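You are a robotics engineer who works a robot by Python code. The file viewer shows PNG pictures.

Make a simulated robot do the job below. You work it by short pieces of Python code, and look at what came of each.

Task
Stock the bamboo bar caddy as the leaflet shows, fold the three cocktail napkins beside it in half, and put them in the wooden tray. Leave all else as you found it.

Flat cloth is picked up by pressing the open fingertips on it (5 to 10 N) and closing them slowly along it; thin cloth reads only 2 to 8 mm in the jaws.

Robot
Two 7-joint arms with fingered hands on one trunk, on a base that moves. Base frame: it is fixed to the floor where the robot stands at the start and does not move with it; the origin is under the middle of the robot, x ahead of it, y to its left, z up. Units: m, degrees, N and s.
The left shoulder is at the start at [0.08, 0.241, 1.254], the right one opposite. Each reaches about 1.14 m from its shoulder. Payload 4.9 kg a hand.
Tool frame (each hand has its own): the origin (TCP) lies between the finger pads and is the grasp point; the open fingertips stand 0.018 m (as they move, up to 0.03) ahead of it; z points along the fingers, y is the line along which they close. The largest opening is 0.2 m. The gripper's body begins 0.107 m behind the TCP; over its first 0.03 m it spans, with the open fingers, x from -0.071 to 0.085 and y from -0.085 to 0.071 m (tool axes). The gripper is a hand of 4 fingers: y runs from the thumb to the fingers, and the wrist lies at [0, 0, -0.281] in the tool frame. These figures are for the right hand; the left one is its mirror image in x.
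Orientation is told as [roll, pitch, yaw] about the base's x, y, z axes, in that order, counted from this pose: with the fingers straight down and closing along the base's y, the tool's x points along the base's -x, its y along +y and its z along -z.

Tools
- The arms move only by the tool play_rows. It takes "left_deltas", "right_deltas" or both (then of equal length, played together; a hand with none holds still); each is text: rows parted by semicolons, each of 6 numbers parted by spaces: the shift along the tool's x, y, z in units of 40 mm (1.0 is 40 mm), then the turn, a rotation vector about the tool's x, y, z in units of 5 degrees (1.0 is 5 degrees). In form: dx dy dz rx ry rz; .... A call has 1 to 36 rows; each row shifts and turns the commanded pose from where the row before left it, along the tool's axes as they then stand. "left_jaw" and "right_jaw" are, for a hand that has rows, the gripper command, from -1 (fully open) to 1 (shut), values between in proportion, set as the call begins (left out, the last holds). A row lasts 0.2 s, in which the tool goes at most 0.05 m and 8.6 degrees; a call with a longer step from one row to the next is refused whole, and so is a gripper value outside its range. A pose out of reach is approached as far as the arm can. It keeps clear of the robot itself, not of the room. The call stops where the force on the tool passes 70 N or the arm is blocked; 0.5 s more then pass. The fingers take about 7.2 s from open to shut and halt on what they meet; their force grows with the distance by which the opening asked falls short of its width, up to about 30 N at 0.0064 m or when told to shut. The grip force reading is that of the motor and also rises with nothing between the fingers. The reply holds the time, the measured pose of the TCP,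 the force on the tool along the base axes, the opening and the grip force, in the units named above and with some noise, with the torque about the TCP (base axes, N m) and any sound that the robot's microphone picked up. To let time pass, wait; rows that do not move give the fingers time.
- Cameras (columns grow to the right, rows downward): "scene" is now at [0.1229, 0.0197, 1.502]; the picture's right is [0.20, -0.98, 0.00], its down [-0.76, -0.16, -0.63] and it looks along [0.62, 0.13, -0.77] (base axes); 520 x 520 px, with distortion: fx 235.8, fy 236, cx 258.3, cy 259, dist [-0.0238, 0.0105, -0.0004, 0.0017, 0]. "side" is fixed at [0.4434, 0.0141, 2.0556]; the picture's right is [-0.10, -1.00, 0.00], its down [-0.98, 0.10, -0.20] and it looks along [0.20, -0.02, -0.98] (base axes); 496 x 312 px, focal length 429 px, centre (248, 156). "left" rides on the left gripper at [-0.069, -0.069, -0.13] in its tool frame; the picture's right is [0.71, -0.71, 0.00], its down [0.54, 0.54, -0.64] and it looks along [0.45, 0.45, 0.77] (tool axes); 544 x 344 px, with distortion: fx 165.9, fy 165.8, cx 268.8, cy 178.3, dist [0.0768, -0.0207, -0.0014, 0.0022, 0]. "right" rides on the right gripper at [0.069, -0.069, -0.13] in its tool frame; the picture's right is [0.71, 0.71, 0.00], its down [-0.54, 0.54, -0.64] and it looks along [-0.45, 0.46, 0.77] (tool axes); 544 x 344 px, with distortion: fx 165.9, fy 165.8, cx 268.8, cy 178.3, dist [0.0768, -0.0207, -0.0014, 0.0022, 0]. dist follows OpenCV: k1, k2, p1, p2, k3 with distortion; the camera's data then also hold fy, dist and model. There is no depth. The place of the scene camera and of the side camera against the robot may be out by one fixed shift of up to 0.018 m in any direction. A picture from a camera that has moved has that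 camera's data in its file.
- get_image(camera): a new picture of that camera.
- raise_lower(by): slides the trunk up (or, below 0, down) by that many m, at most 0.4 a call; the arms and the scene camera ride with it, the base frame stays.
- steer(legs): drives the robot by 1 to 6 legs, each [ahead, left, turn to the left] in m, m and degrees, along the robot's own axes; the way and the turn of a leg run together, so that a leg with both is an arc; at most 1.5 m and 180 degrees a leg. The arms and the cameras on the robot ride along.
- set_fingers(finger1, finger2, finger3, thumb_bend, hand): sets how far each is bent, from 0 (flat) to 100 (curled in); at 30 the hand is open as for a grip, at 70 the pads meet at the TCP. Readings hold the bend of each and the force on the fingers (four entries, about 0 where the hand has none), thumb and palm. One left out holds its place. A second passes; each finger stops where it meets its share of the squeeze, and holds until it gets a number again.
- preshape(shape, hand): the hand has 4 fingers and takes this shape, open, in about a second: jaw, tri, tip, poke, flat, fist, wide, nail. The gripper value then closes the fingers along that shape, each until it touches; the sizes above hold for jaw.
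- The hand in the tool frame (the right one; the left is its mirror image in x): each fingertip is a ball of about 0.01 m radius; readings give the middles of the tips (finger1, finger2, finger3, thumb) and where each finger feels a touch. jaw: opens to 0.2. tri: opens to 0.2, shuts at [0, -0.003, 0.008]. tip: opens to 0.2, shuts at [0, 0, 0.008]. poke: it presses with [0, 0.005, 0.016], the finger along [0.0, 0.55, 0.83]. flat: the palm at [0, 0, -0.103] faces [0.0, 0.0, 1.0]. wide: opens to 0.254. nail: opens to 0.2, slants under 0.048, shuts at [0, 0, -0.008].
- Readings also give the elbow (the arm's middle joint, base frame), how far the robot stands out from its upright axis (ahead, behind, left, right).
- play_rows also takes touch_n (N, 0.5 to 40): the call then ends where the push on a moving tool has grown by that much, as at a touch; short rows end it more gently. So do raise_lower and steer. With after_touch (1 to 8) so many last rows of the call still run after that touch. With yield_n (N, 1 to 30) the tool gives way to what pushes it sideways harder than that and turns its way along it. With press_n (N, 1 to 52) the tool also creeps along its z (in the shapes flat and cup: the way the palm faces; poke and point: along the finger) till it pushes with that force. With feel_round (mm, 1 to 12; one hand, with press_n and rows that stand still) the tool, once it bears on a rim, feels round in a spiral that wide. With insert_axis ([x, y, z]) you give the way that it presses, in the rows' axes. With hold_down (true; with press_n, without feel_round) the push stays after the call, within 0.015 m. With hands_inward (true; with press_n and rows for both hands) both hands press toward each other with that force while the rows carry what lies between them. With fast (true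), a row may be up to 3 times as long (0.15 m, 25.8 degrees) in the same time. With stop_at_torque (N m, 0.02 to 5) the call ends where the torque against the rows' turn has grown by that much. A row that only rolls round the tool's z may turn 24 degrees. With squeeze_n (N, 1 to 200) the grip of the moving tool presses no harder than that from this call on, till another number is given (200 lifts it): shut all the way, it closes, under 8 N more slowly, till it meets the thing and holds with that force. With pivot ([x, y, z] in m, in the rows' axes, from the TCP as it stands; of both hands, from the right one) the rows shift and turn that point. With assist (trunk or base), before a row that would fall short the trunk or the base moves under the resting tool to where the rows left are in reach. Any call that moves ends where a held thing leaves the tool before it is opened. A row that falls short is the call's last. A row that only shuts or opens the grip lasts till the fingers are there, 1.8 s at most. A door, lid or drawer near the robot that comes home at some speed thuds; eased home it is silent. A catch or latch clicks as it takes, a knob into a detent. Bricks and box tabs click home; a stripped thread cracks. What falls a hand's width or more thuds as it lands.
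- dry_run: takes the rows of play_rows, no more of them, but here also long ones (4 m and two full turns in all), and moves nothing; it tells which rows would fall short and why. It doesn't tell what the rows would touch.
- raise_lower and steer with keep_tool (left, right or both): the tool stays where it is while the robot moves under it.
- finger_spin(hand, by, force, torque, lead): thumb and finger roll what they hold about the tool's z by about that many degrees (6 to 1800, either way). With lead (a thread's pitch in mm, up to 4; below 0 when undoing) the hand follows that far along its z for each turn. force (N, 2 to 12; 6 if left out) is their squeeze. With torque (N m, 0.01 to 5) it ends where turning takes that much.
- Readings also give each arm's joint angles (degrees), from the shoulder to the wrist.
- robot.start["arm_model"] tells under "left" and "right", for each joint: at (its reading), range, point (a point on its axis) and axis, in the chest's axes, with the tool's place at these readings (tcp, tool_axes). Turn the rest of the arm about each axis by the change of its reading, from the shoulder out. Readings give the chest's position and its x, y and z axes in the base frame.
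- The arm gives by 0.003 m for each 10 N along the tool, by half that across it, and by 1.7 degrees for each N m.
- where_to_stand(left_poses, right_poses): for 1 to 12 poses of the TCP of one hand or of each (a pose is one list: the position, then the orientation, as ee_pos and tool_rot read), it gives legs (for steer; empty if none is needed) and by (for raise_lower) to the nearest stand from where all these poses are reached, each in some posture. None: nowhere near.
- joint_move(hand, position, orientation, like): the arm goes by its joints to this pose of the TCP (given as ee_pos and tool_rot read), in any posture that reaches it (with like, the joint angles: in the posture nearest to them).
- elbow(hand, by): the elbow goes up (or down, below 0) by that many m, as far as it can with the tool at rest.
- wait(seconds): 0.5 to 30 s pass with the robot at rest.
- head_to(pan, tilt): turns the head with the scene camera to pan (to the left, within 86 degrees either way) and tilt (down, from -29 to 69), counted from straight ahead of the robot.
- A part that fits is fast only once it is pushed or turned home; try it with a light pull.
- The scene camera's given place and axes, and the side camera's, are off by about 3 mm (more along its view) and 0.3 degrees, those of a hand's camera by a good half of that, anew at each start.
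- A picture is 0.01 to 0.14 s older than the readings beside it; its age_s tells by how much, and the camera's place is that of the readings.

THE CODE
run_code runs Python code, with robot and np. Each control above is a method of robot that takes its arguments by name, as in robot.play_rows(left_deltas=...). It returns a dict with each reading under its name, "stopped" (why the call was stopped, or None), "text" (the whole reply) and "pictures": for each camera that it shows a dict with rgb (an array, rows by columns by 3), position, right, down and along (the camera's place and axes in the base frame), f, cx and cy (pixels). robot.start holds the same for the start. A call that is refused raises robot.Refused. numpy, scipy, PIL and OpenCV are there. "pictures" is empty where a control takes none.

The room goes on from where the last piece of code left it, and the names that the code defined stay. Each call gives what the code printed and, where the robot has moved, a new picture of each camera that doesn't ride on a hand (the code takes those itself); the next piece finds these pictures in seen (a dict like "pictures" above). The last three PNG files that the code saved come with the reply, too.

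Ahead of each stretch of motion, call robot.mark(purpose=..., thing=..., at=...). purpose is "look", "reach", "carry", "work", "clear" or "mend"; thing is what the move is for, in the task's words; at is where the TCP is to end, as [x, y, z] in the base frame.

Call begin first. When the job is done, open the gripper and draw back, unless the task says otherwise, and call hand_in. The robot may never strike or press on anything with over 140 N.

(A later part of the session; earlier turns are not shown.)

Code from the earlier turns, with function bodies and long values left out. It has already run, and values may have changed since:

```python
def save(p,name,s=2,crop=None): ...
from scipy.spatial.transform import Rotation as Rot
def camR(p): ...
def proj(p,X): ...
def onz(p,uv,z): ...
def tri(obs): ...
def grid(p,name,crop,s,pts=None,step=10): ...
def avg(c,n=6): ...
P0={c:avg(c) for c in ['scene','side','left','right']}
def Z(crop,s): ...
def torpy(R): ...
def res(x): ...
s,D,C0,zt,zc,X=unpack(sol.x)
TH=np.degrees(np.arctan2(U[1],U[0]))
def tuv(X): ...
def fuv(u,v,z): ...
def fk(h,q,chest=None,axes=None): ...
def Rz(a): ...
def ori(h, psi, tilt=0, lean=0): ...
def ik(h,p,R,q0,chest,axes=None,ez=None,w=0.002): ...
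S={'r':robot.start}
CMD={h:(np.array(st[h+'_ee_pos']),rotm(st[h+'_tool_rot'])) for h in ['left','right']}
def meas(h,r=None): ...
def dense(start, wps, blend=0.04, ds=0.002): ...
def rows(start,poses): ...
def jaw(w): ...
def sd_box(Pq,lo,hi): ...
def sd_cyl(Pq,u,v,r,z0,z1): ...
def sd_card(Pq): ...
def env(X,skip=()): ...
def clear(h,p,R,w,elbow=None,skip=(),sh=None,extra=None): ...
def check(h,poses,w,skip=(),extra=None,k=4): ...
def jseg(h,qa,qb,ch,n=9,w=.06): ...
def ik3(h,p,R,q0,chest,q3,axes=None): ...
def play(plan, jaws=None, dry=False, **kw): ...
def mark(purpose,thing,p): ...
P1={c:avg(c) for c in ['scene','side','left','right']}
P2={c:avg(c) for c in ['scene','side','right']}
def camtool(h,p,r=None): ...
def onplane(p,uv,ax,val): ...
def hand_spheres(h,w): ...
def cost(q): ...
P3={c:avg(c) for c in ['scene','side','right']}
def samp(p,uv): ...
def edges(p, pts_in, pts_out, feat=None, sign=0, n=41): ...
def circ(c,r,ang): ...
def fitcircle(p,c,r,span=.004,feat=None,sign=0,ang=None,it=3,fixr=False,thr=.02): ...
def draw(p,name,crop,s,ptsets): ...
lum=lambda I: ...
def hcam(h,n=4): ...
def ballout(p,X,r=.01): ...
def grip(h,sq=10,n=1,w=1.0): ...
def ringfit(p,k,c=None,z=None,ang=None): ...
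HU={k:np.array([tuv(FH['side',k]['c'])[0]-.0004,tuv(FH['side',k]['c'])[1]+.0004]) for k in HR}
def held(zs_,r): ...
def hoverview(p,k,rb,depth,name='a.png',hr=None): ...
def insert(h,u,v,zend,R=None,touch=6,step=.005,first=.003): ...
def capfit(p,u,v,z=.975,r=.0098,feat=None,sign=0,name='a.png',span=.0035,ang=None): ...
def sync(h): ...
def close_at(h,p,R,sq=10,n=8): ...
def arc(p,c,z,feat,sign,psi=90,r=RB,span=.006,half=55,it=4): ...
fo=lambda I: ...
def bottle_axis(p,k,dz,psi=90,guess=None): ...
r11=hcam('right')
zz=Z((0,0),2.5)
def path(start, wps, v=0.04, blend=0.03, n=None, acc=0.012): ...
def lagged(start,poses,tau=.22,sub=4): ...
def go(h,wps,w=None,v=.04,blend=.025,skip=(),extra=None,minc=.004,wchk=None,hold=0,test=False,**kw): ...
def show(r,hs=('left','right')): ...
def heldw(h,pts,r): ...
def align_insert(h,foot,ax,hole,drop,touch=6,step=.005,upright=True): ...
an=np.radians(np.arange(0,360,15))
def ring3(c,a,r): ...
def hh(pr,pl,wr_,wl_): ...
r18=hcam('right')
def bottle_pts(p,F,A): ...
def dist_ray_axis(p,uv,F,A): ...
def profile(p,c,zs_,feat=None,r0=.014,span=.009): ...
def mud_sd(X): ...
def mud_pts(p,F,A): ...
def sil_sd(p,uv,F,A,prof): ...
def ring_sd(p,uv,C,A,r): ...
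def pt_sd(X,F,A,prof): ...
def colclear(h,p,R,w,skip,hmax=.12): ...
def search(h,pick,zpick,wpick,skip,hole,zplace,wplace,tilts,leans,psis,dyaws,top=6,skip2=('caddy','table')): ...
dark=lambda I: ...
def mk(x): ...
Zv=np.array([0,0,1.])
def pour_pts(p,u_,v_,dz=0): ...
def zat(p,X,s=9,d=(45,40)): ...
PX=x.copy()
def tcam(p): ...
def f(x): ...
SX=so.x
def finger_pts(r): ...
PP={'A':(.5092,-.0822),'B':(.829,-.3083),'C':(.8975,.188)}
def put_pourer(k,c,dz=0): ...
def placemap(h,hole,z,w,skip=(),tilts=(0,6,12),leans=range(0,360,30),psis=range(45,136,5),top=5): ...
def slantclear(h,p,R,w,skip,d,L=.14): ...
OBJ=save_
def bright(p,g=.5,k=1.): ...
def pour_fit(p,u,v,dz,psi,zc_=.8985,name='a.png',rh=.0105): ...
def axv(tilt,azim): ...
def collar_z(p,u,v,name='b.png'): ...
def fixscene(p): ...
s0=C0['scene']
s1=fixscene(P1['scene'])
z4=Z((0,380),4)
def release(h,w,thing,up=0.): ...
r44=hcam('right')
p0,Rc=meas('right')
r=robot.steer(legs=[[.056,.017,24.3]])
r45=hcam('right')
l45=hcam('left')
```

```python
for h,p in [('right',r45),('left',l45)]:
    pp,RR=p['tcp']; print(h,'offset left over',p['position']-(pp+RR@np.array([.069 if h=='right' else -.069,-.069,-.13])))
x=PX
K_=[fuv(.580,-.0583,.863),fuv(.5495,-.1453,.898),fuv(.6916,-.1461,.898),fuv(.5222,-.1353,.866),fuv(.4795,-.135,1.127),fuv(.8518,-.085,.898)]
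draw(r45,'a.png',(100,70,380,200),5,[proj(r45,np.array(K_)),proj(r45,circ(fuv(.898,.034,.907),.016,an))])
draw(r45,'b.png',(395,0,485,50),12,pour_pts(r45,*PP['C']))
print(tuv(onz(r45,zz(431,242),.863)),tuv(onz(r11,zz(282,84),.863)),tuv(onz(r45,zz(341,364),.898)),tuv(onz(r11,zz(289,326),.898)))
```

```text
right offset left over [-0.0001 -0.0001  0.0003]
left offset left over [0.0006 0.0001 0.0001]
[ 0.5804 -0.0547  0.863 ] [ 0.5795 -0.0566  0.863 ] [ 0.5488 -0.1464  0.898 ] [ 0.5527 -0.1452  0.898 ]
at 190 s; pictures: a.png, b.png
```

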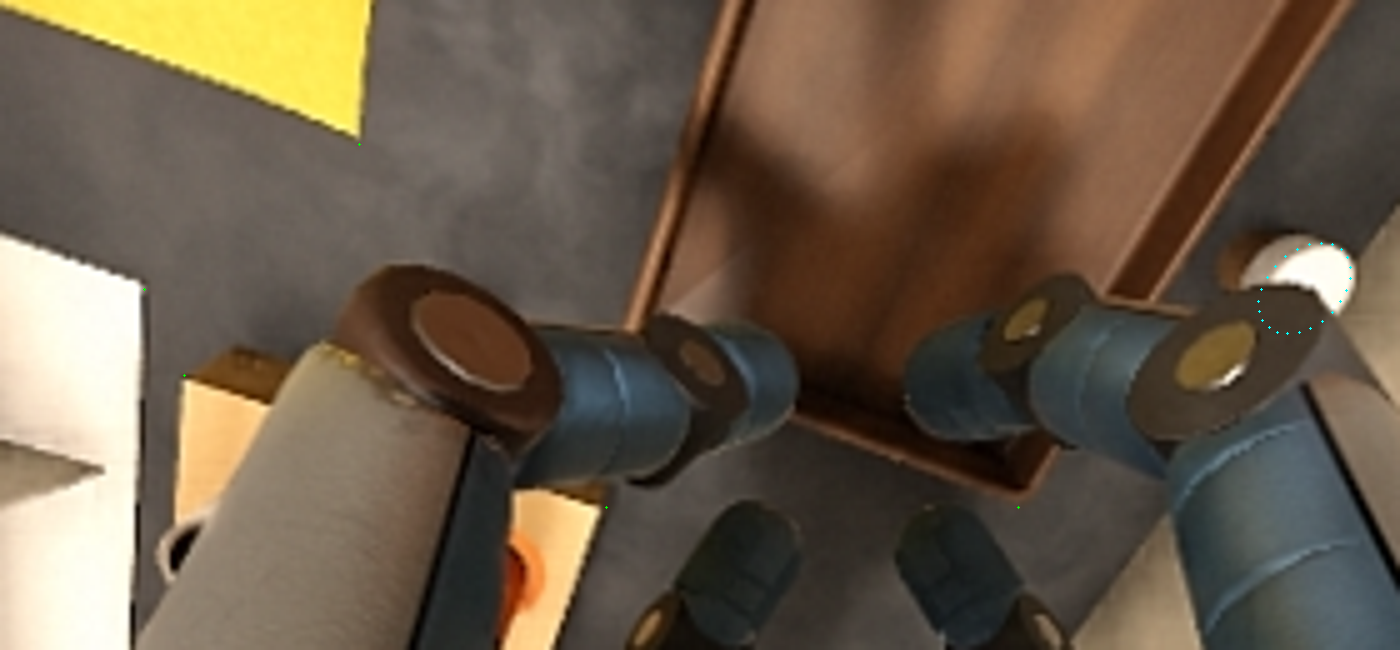

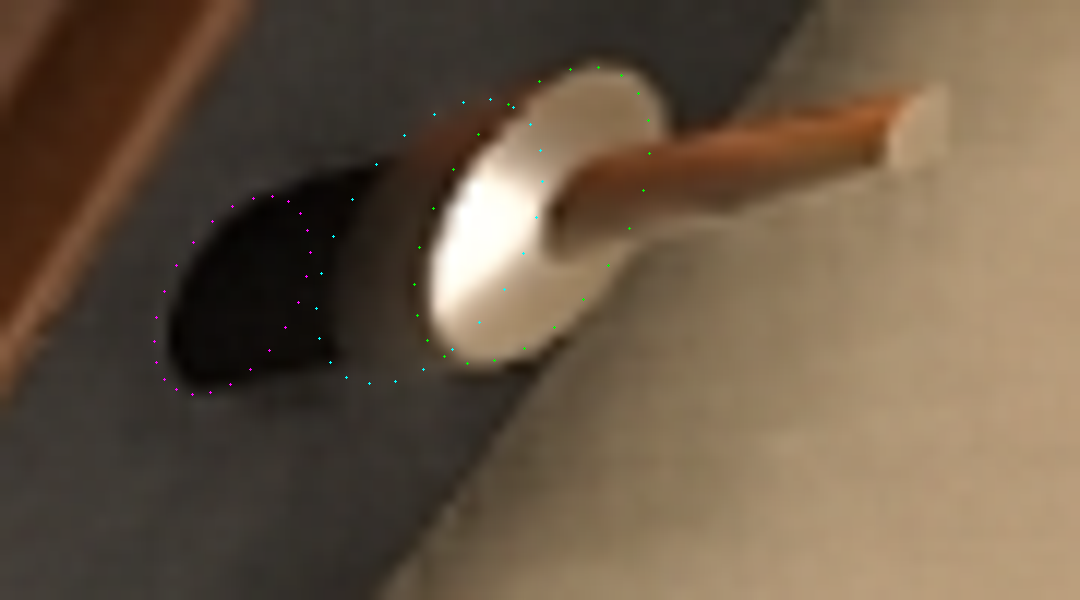

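```python
PP['C']=(.8988,.1882); put_pourer('C',PP['C'])
for t,l in [(10,160),(12,150),(12,165),(14,140),(14,150)]:
    R=ori('right',90,t,l); R2=ori('right',90,t-2,l)
    print(t,l,slantclear('right',fuv(*PP['C'],.8988)-R[:,2]*.008,R,.038,['table','poC','poCs'],Zv),slantclear('right',fuv(*HU['p3'],.913)-R2[:,2]*.008,R2,.036,['table','caddy'],Zv))
RC=ori('right',90,12,155); gC=fuv(*PP['C'],.8988)-RC[:,2]*.008
mark('reach','pourer',gC)
go('right',[(gC+fuv(-.02,-.01,.125),RC,.035),(gC+[0,0,.09],RC,.018),(gC+[0,0,.055],RC,.012)],jaw(.039),wchk=.039)
r46=hcam('right'); draw(bright(r46,.7),'a.png',(210,85,330,205),9,pour_pts(r46,*PP['C'])+[proj(r46,np.array([fuv(.854,v_,.897) for v_ in np.arange(.1,.212,.005)]))])
```

```text
10 160 [('wall', 5), ('tray', 7), ('stop2', 98)] [('poA', 11), ('card', 12), ('poAs', 15)]
12 150 [('tray', 6), ('wall', 6), ('stop2', 99)] [('card', 9), ('poA', 10), ('poAs', 15)]
12 165 [('tray', 6), ('wall', 8), ('stop2', 97)] [('card', 7), ('poA', 10), ('poAs', 14)]
14 140 [('tray', 5), ('wall', 6), ('stop2', 101)] [('card', 8), ('poA', 9), ('poAs', 14)]
14 150 [('tray', 5), ('wall', 8), ('stop2', 100)] [('card', 6), ('poA', 10), ('poAs', 14)]
15 rows; clearance [('wall', 7), ('poCs', 13), ('poC', 34), ('tray', 47), ('table', 77)]
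t 193.8 stopped: 
right uvz [0.8974 0.1904 0.9608] err [-0.1  1.5 -0.8] [ 0.1 -0.  -0.2] F [0.4, -0.9, 2.6] w 0.0384 ff [0.0, 0.0, 0.0, 0.0, 0.0, 0.0]
   q [9.6, 74.0, -101.8, 53.3, 71.0, -70.6, 110.5] elbow [ 0.617 -0.111  1.377]
at 194 s; pictures: scene, side, a.png
```

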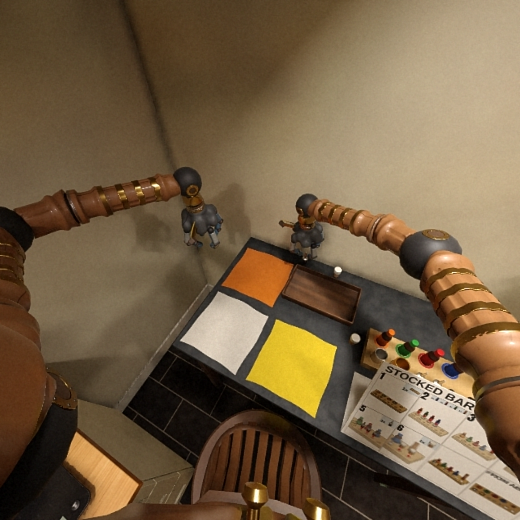

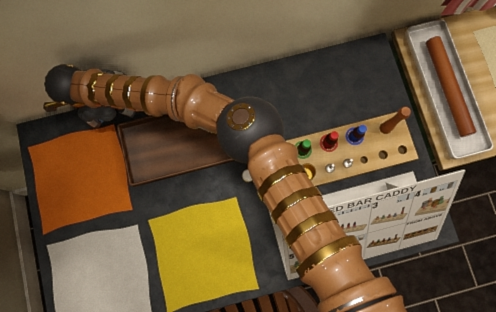

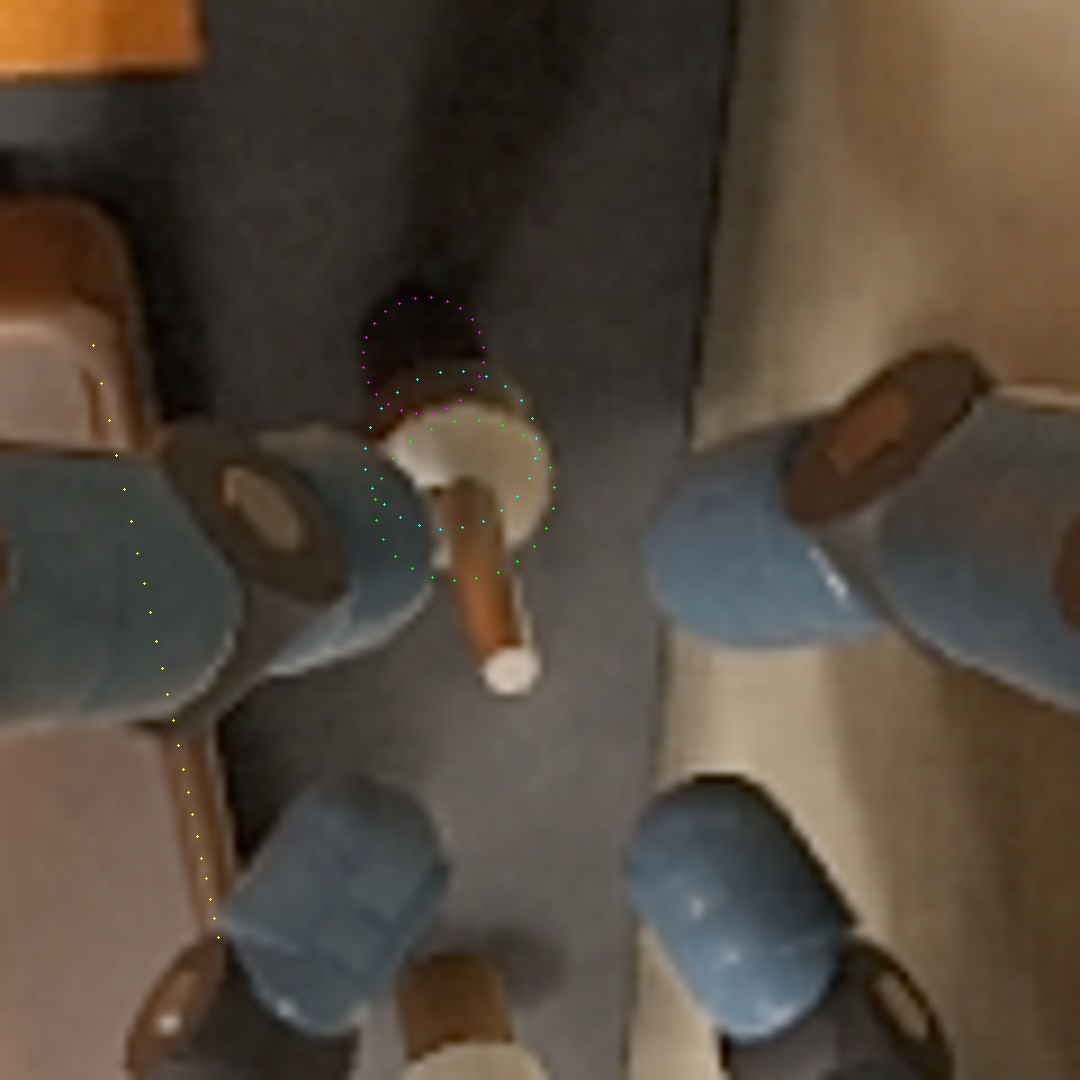

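```python
fc=fitcircle(r46,fuv(.8985,.19,x[2]),x[3],.003,feat=lum,sign=-1,ang=np.arange(-60,130,6)+TH,fixr=True); print(tuv(fc['c']),fc['n'])
PP['C']=tuple(tuv(fc['c'])[:2]); assert np.hypot(PP['C'][0]-.8985,PP['C'][1]-.19)<.002
put_pourer('C',PP['C']); gC=fuv(*PP['C'],.8992)-RC[:,2]*.008
go('right',[(gC,RC,.009)],wchk=.039,touch_n=6); assert not S['r']['stopped']
print(S['r']['right_finger forces'])
close_at('right',gC,RC,sq=8,n=7); zp=meas('right')[0][2]; print(S['r']['right_fingertips'])
assert min(np.array(S['r']['right_finger forces'])[[0,1,2,4]])>3
for k in ['poC','poCs']: del OBJ[k]
EX=heldw('right',[fuv(*PP['C'],z) for z in [.871,.885]],.0095)
u,v=.584,-.4215; off=gC-fuv(*PP['C'],0)
mark('carry','pourer',fuv(u,v,.012)+off)
go('right',[(gC+fuv(-.003,0,.06),RC,.02),(fuv(.84,.12,.13)+off,RC,.035),(fuv(.63,-.33,.17)+off,RC,.045),(fuv(u+.004,v,.16)+off,RC,.025),(fuv(u,v,.11)+off,RC,.018),(fuv(u,v,.046)+off,RC,.012)],skip=['table'],extra=EX)
r47=hcam('right'); dz=r47['tcp'][0][2]-zp
fp,fh,fc=pour_fit(r47,u,v,dz,90)
```

```text
[0.8982 0.1905 0.9049] 32
7 rows; clearance [('poC', 6), ('wall', 6), ('tray', 7), ('poCs', 12), ('table', 22)]
t 196.4 stopped: 
right uvz [0.8975 0.1914 0.9073] err [0.7 0.3 0.3] [-0.   0.1  0.4] F [0.9, -0.5, 4.5] w 0.0384 ff [0.0, 0.1, 0.0, 0.0, 0.0, 0.0]
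   q [6.2, 69.5, -100.9, 45.5, 69.0, -66.8, 108.3] elbow [ 0.601 -0.088  1.345]
[0.0, 0.1, 0.0, 0.0, 0.0, 0.0]
t 197.9 stopped: 
right uvz [0.8973 0.1913 0.9069] err [ 0.6  0.2 -0.1] [ 0.   0.1 -0.1] F [0.5, 0.8, 4.6] w 0.0216 ff [7.6, 6.8, 7.6, 0.1, 6.3, 0.0]
   q [6.2, 69.5, -100.9, 45.4, 69.0, -66.7, 107.8] elbow [ 0.6   -0.088  1.345]
[[0.019, -0.0002, 0.0082], [0.0, 0.0203, 0.0071], [-0.0206, -0.0003, 0.0095], [-0.0001, -0.02, 0.0061]]
31 rows; clearance [('card', 5), ('tray', 10), ('caddy', 10), ('wall', 12), ('poAs', 15)]
t 205.1 stopped: 
right uvz [ 0.5826 -0.4211  0.9568] err [ 0.1 -0.3  3.8] [ 0.  -0.4 -0.2] F [0.1, -1.2, 0.0] w 0.0218 ff [7.3, 6.3, 7.4, 0.0, 6.9, 0.0]
   q [99.1, 87.4, -130.4, 124.4, 48.2, -57.1, 101.2] elbow [ 0.273 -0.633  1.46 ]
plug (array([ 0.584 , -0.4236,  0.9133]), np.int64(17), np.float64(0.00029))
hole (array([ 0.5842, -0.4233,  0.8985]), np.int64(31), np.float64(0.00019))
collar (array([ 0.5846, -0.4214,  0.9548]), np.int64(28), np.float64(0.00036))
tips [ 0.5842 -0.4213  0.949 ]
at 205 s; pictures: scene, side, a.png
```

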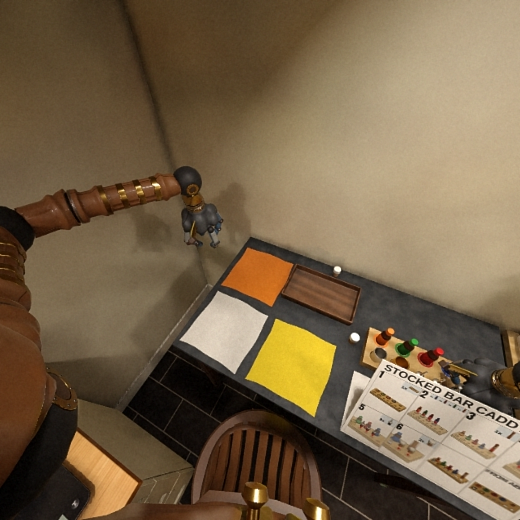

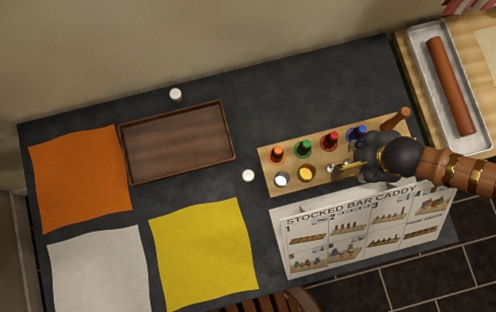

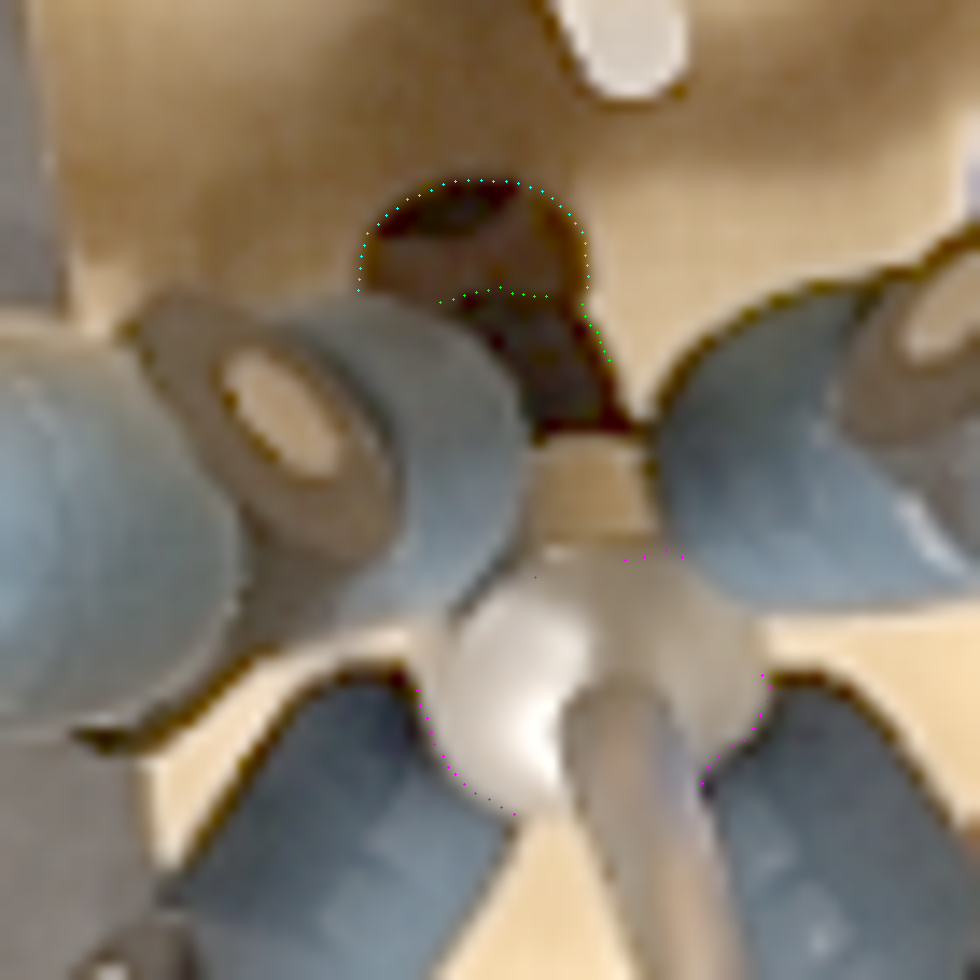

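```python
pp,RR=r47['tcp']; print(r47['position']-(pp+RR@np.array([.069,-.069,-.13])),S['r']['chest position'])
r=align_insert('right',fuv(.5841,-.4234,.9125),axv(2,85),(.5842,-.4229),.042,touch=5,step=.004)
r48=hcam('right'); draw(bright(r48,.7),'a.png',(225,105,315,205),10,[proj(r48,circ(fuv(.5842,-.4233,.8985),.0105,an))])
```

```text
[-0.0001 -0.      0.0002] [0.0561, 0.0286, 1.5067]
t 208.2 stopped: stopped in row 13 (right hand): the force on the tool changed by as much as was asked; the
right uvz [ 0.5826 -0.4221  0.9212] err [0. 0. 0.] [0. 0. 0.] F [-1.4, -0.8, 2.9] w 0.0216 ff [7.4, 6.7, 7.2, 0.0, 9.0, 0.0]
   q [99.6, 84.0, -132.5, 120.4, 46.5, -53.8, 99.5] elbow [ 0.268 -0.63   1.433]
went down 0.035647067133925736 foot z 0.8768529328660742
at 208 s; pictures: scene, side, a.png
```

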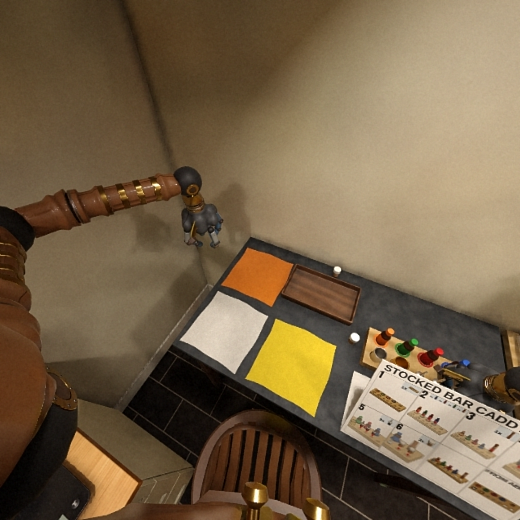

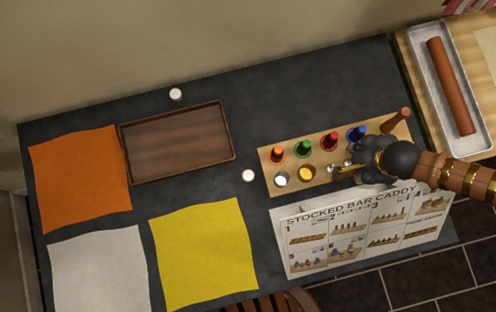

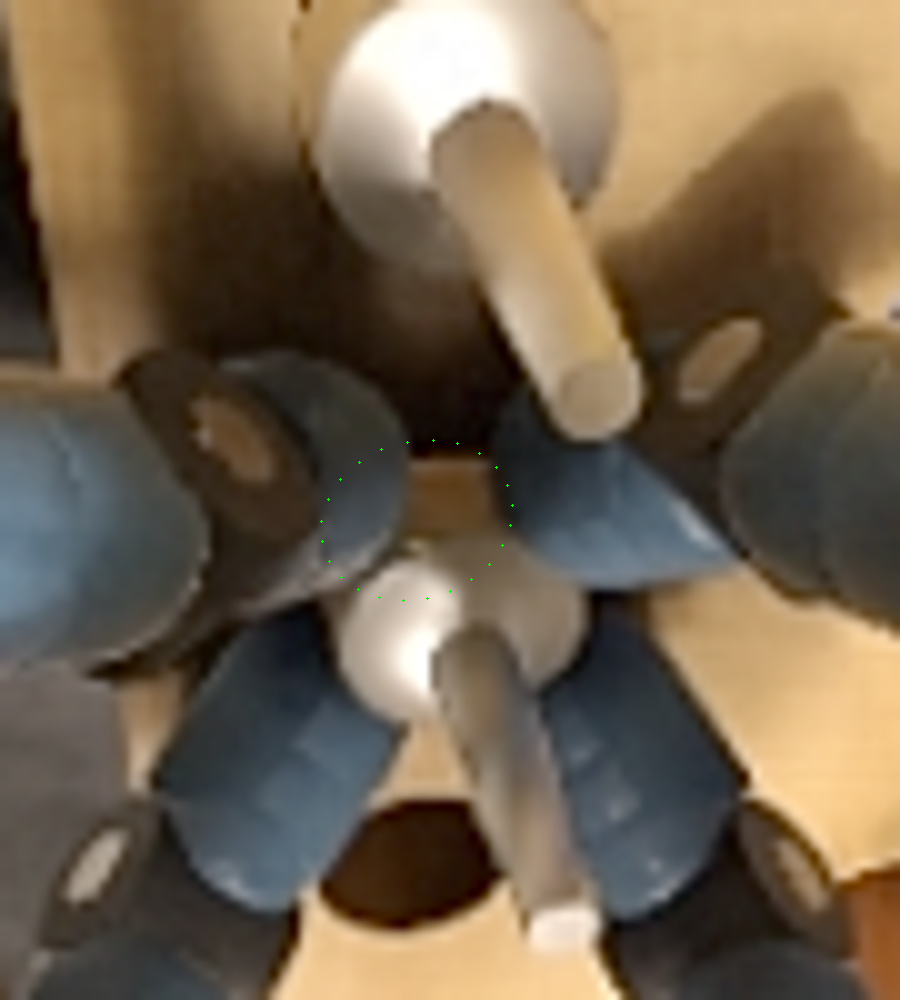

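```python
put_pourer('C',(.5842,-.4225),.011)
HU['s1']=np.array([.584,-.4772]); HU['s2']=np.array([.5838,-.533])
fs=fitcircle(r47,fuv(*HU['s1'],.8985),.013,.003,feat=lum,sign=1); print('s1 from r47',tuv(fs['c']),fs['r'],fs['n'])
ch=np.array(S['r']['chest position']); axs=S['r']['chest axes']; qn=np.array(S['r']['right_joint angles'])
o1=placemap('right',HU['s1'],.913,.042,tilts=(8,11),leans=range(120,271,15),psis=range(75,106,5),top=4)
save_=dict(OBJ); OBJ['stop1']=[*HU['s1'],.0165,.919]
o2=placemap('right',HU['s2'],.913,.042,tilts=(8,11),leans=range(165,286,15),psis=range(75,106,5),top=4); OBJ=save_
for k,(t,l,ps_) in [('s1',(10,195,88)),('s2',(10,210,95))]:
    R=ori('right',ps_,t,l)
    for z in [.92,1.08]:
        q,e,pts=ik('right',fuv(*HU[k],z),R,qn,ch,axs); print(k,z,q.round(0),round(e,4),tuv(pts[3]))
for t,l,ps_ in [(12,195,88),(12,210,95),(12,195,90),(12,210,90)]:
    R=ori('right',ps_,t,l)
    print(t,l,ps_,slantclear('right',fuv(.6224,-.104,.8995)-R[:,2]*.008,R,.048,['table','stop1'],Zv,.18),slantclear('right',fuv(.8985,.035,.8995)-R[:,2]*.008,R,.046,['table','stop2'],Zv))
```

```text
s1 from r47 [ 0.5851 -0.4771  0.8985] 0.012238540327526607 11
   [(5.5, 'poC', 8, 180, 75), (5.1, 'blue_c', 8, 195, 85), (4.8, 'mud', 8, 180, 90), (4.8, 'mud', 8, 195, 90)]
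   [(7.6, 'card', 11, 210, 90), (6.9, 'mud', 11, 210, 85), (6.7, 'mud', 11, 210, 75), (6.3, 'mud', 11, 210, 80)]
   [(7.4, 'mud', 8, 180, 95), (7.3, 'mud', 8, 195, 95), (6.7, 'stop1', 8, 210, 100), (6.5, 'mud', 8, 210, 95)]
   [(8.4, 'mud', 11, 225, 95), (7.7, 'card', 11, 210, 95), (7.7, 'stop1', 11, 225, 100), (7.1, 'stop1', 11, 210, 100)]
s1 0.92 [ 102.   87. -132.  112.   63.  -44.   84.] 0.0 [ 0.2468 -0.6384  1.4532]
s1 1.08 [ 107.  101. -120.  124.   78.  -50.   81.] 0.0 [ 0.2161 -0.6394  1.573 ]
s2 0.92 [ 106.   85. -128.  105.   75.  -45.   60.] 0.0 [ 0.2183 -0.6395  1.4433]
s2 1.08 [ 107.  105. -123.  117.   92.  -44.   59.] 0.0 [ 0.215  -0.6345  1.6004]
12 195 88 [('caddy', 1), ('orange_s', 6), ('steel', 6)] [('tray', 1), ('wall', 5), ('caddy', 185)]
12 210 95 [('steel', -5), ('caddy', -2), ('orange', 10)] [('wall', 0), ('tray', 3), ('caddy', 185)]
12 195 90 [('caddy', 0), ('steel', 3), ('orange_s', 8)] [('tray', 2), ('wall', 6), ('caddy', 185)]
12 210 90 [('caddy', -1), ('steel', 1), ('orange', 4)] [('tray', 1), ('wall', 4), ('caddy', 184)]
at 208 s; pictures: none, as the robot has not moved
```

```python
for t,l,ps_ in [(13,120,180),(13,120,175),(13,125,185),(13,110,170),(13,130,180),(13,100,160)]:
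    R=ori('right',ps_,t,l); R2=ori('right',270,t-2,l+270-ps_)
    print(t,l,ps_,slantclear('right',fuv(.6224,-.104,.8995)-R[:,2]*.008,R,.046,['table','stop1'],Zv,.18),slantclear('right',fuv(*HU['s1'],.913)-R2[:,2]*.008,R2,.042,['table','caddy'],Zv,.18))
R2=ori('right',270,11,210)
for z in [.92,1.08]:
    q,e,pts=ik('right',fuv(*HU['s1'],z),R2,qn*[1,1,1,1,1,1,0]+[0,0,0,0,0,0,-90],ch,axs); print(z,q.round(0),round(e,4),tuv(pts[3]))
sd_=dict(C0['side']); sd_['rgb']=P3['side']['rgb']
print('pan rim',tuv(tri([(P2['right'],zz(1058,170)),(sd_,Z((0,0),3)(1225,90))])[0]),'pin end',tuv(tri([(P2['right'],zz(1035,272)),(sd_,Z((0,0),3)(1300,120))])[0]))
```

```text
13 120 180 [('caddy', 9), ('steel', 14), ('tray', 16)] [('card', 8), ('mud', 8), ('blue_c', 10)]
13 120 175 [('caddy', 10), ('tray', 15), ('steel', 19)] [('mud', 6), ('card', 9), ('blue_c', 10)]
13 125 185 [('caddy', 7), ('steel', 10), ('tray', 19)] [('card', 8), ('mud', 8), ('blue_c', 10)]
13 110 170 [('caddy', 8), ('tray', 12), ('orange', 17)] [('card', 8), ('mud', 8), ('blue_c', 10)]
13 130 180 [('caddy', 8), ('steel', 13), ('tray', 18)] [('mud', 5), ('card', 10), ('blue_c', 10)]
13 100 160 [('caddy', 6), ('tray', 8), ('orange', 13)] [('card', 8), ('mud', 8), ('blue_c', 10)]
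0.92 [ 105.   85. -129.  111.   68.  -45. -105.] 0.0 [ 0.2283 -0.638   1.4375]
1.08 [ 107.  102. -121.  123.   84.  -47. -106.] 0.0 [ 0.2158 -0.6382  1.5804]
pan rim [ 0.9375 -0.6903  0.8502] pin end [ 0.8758 -0.7353  0.8775]
at 208 s; pictures: none, as the robot has not moved
```

```python
import inspect
_env=env
def env(X,skip=()):
    d=_env(X,skip)
    if 'counter' in d: d['counter']=sd_box(tuv(X),[.5,-1.6,0],[.96,-.62,.92])
    return d
release('right',.036,'pourer'); r49=hcam('right'); collar_z(r49,.5842,-.4228)
RS=ori('right',180,13,120); S1=(.6224,-.104); g1=fuv(*S1,.8995)-RS[:,2]*.008
p0,Rc=meas('right')
mark('reach','bottle stopper',g1)
go('right',[(p0+[0,0,.06],Rc,.014),(p0+fuv(.025,0,.135),Rc,.024),(fuv(.64,-.16,1.06),RS,.04),(g1+fuv(0,.003,.11),RS,.022),(g1+[0,0,.045],RS,.014)],wchk=.038,minc=-.002)
r50=hcam('right')
def stop_pts(p,u,v,dz=0): return [proj(p,circ(fuv(u,v,z+dz),r_,an)) for z,r_ in [(SX[2],SX[3]),(SX[4],SX[3]),(.862,SX[5])]]
draw(bright(r50,.7),'a.png',(210,85,330,205),9,stop_pts(r50,*S1))
```

```text
released 0.0384 [0.0, 0.1, 0.0, 0.0, 3.5, 0.1] [-0.1, -1.9, 5.6]
collar risen by 0.004 off 0.00048166652787911353
30 rows; clearance [('caddy', 2), ('poC', 5), ('card', 10), ('poCs', 12), ('poA', 12)]
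t 216.4 stopped: 
right uvz [ 0.6221 -0.1021  0.9523] err [0.5 0.4 0. ] [-0.2  0.2  0.1] F [1.6, -0.2, 2.5] w 0.0358 ff [0.1, 0.1, 0.0, 0.0, 0.0, 0.0]
   q [43.9, 89.8, -131.7, 120.4, 60.3, -67.1, 57.0] elbow [ 0.601 -0.381  1.478]
at 216 s; pictures: scene, side, b.png, a.png
```

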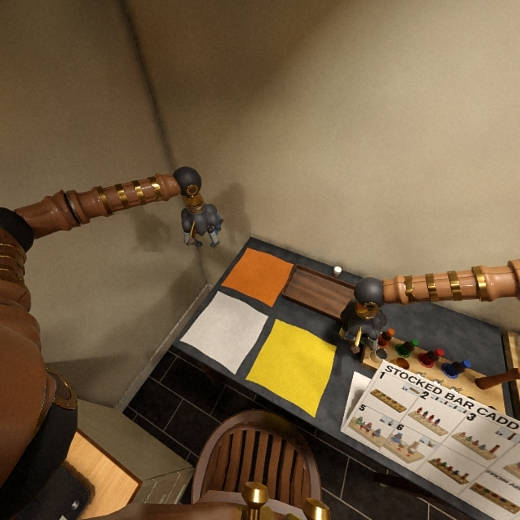

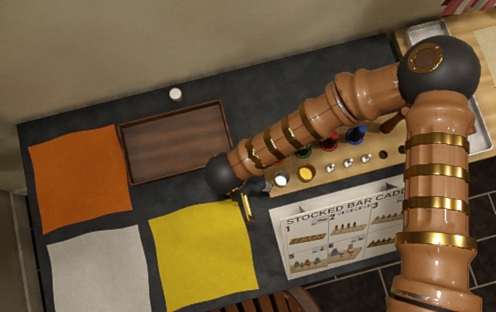

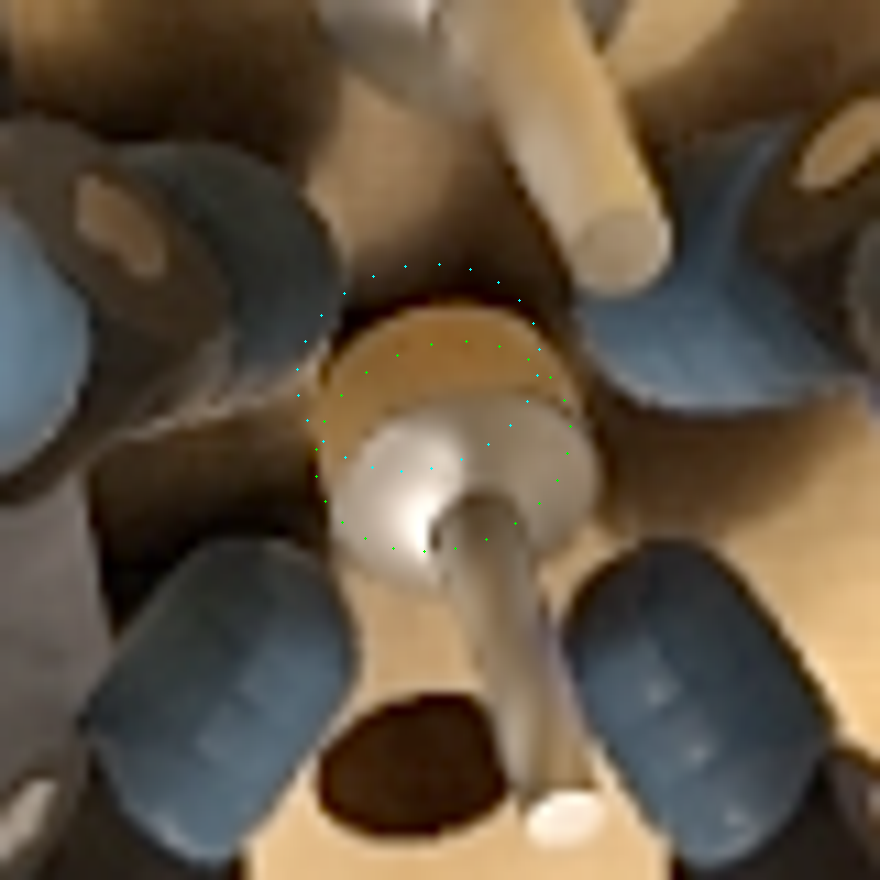

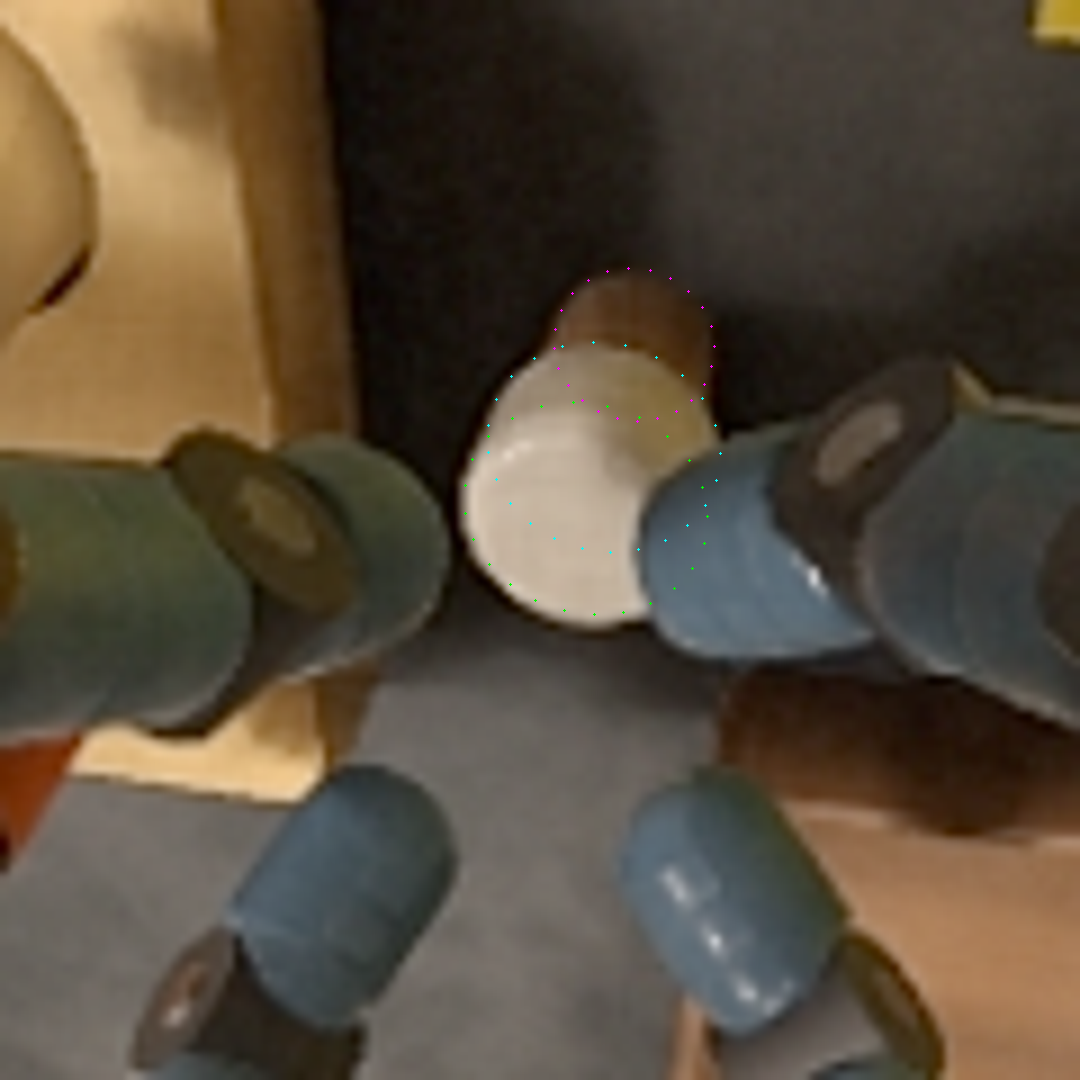

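```python
print(SX); print({k:v for k,v in OBJ.items()}); print(HU)
p=hcam('right'); uv=proj(p,fuv(*S1,.9)).astype(int)
draw(p,'a.png',(uv[0]-70,uv[1]-60,uv[0]+70,uv[1]+60),6,stop_pts(p,*S1)); save(p,'b.png',2)
```

```text
[ 0.6226 -0.1039  0.9053  0.016   0.8907  0.012 ]
{'orange': [np.float64(0.6543147945453748), np.float64(-0.1919230010643475), 0.0172, 0.949], 'red': [np.float64(0.6539225048182201), np.float64(-0.3418964148919146), 0.0172, 0.949], 'stop1': [0.6224, -0.104, 0.0165, 0.908], 'stop2': [0.898, 0.034, 0.0165, 0.908], 'blue': [np.float64(0.6539055049891619), np.float64(-0.41690447558947924), 0.0172, 0.949], 'green': [np.float64(0.6540467342674525), np.float64(-0.26683290574508967), 0.0172, 0.949], 'red_s': [np.float64(0.6539225048182201), np.float64(-0.3418964148919146), 0.0135, 0.957], 'red_c': [np.float64(0.6539225048182201), np.float64(-0.3418964148919146), 0.0105, 0.987], 'orange_s': [np.float64(0.6543147945453748), np.float64(-0.1919230010643475), 0.0135, 0.957], 'orange_c': [np.float64(0.6543147945453748), np.float64(-0.1919230010643475), 0.0105, 0.987], 'green_s': [np.float64(0.6540467342674525), np.float64(-0.26683290574508967), 0.0135, 0.957], 'green_c': [np.float64(0.6540467342674525), np.float64(-0.26683290574508967), 0.0105, 0.987], 'blue_s': [np.float64(0.6539055049891619), np.float64(-0.41690447558947924), 0.0135, 0.957], 'blue_c': [np.float64(0.6539055049891619), np.float64(-0.41690447558947924), 0.0105, 0.987], 'mud': [0.6537, -0.5068, 0.016, 1.051], 'brass': [0.5873, -0.2555, 0.023, 0.94], 'steel': [0.5872, -0.186, 0.021, 0.943], 'poA': [0.584, -0.372, 0.013, 0.918], 'poAs': [0.584, -0.372, 0.006, 0.955], 'poB': [0.584, -0.3222, 0.013, 0.918], 'poBs': [0.584, -0.3222, 0.006, 0.955], 'poC': [0.5842, -0.4225, 0.013, 0.918], 'poCs': [0.5842, -0.4225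, 0.006, 0.955]}
{'orange': array([ 0.6543, -0.1919]), 'green': array([ 0.654 , -0.2668]), 'red': array([ 0.6539, -0.3419]), 'blue': array([ 0.6539, -0.4169]), 'mud': array([ 0.6534, -0.5063]), 'steel': array([ 0.5875, -0.1858]), 'brass': array([ 0.5868, -0.2546]), 'p1': array([ 0.584 , -0.3215]), 'p2': array([ 0.5837, -0.3712]), 'p3': array([ 0.5837, -0.4212]), 's1': array([ 0.584 , -0.4772]), 's2': array([ 0.5838, -0.533 ])}
at 216 s; pictures: a.png, b.png
```

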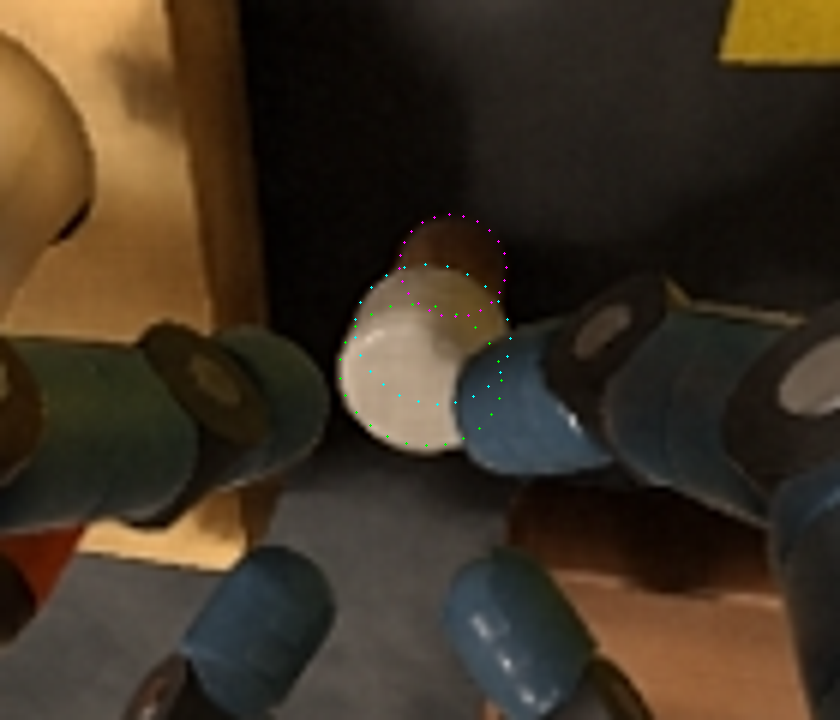

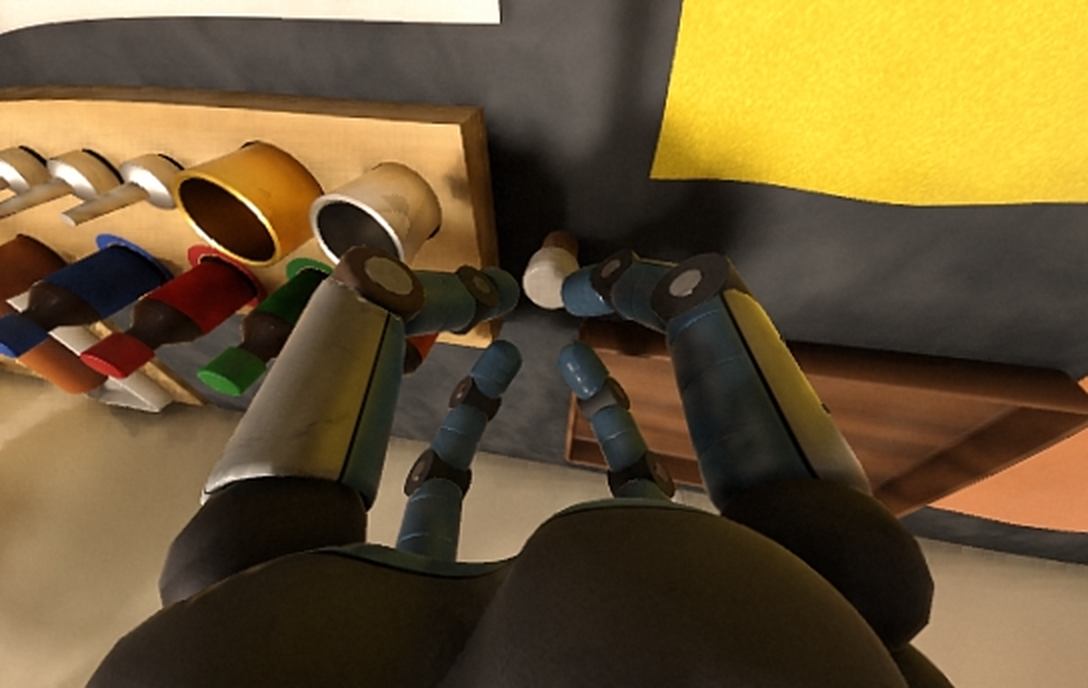

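```python
S1=(.6227,-.1043); g1=fuv(*S1,.8995)-RS[:,2]*.008
mark('reach','stopper',g1)
r=go('right',[(g1,RS,.009)],w=jaw(.047),wchk=.047,skip=['stop1'],minc=.002)
p=hcam('right'); uv=proj(p,fuv(*S1,.9)).astype(int)
draw(p,'a.png',(uv[0]-70,uv[1]-60,uv[0]+70,uv[1]+60),6,stop_pts(p,*S1))
```

```text
6 rows; clearance [('caddy', 8), ('steel', 14), ('tray', 16), ('table', 21), ('orange', 23)]
t 218.0 stopped: 
right uvz [ 0.6217 -0.1038  0.9075] err [ 0.1 -1.   0.2] [0.1 0.2 0.1] F [1.1, -0.6, 1.9] w 0.0464 ff [0.0, 0.1, 0.0, 0.1, 0.1, 0.0]
   q [45.0, 83.2, -132.4, 115.9, 56.0, -68.5, 54.9] elbow [ 0.592 -0.387  1.428]
at 218 s; pictures: scene, side, a.png
```

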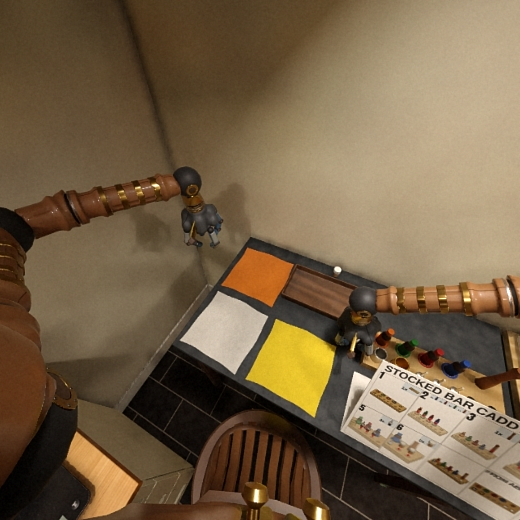

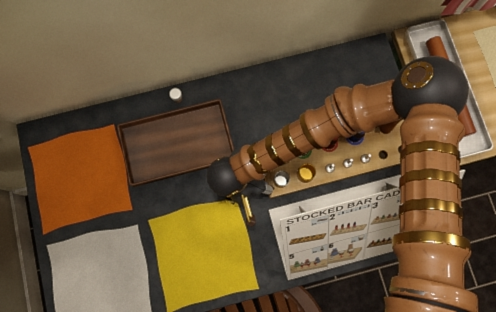

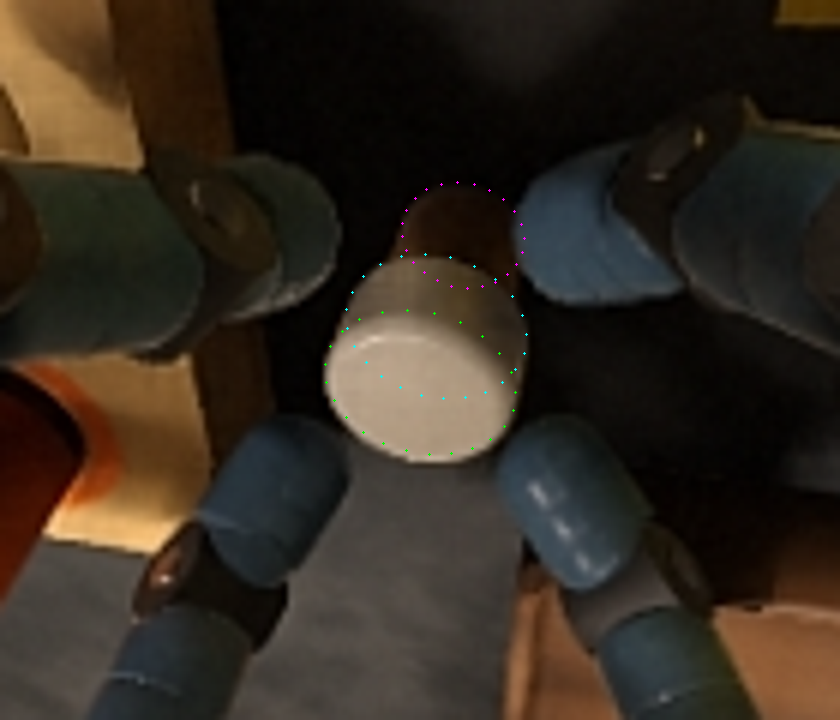

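```python
g1=fuv(.6233,-.1043,.8987)-RS[:,2]*.008
r=close_at('right',g1,RS,sq=8,n=5)
p=hcam('right'); uv=proj(p,fuv(*S1,.9)).astype(int)
draw(p,'a.png',(uv[0]-70,uv[1]-60,uv[0]+70,uv[1]+60),6,stop_pts(p,.6233,-.1043))
print(S['r']['right_fingertips']); print(tuv(p['tcp'][0]+p['tips']@p['tcp'][1].T))
```

```text
t 219.4 stopped: 
right uvz [ 0.6228 -0.1022  0.9058] err [ 0.3  0.6 -0.7] [ 0.2 -0.4  0. ] F [0.0, -0.7, 1.8] w 0.026 ff [7.2, 6.6, 7.5, 0.0, 7.3, 0.0]
   q [44.5, 83.0, -132.5, 115.5, 55.9, -68.9, 55.2] elbow [ 0.594 -0.383  1.426]
[[0.0232, 0.0008, 0.0086], [-0.0007, 0.0229, 0.0077], [-0.0224, -0.0002, 0.008], [0.0003, -0.0213, 0.0087]]
[[ 0.6082 -0.0875  0.8922]
 [ 0.6404 -0.0882  0.8971]
 [ 0.6391 -0.1193  0.903 ]
 [ 0.6084 -0.1187  0.8986]]
at 219 s; pictures: scene, side, a.png
```

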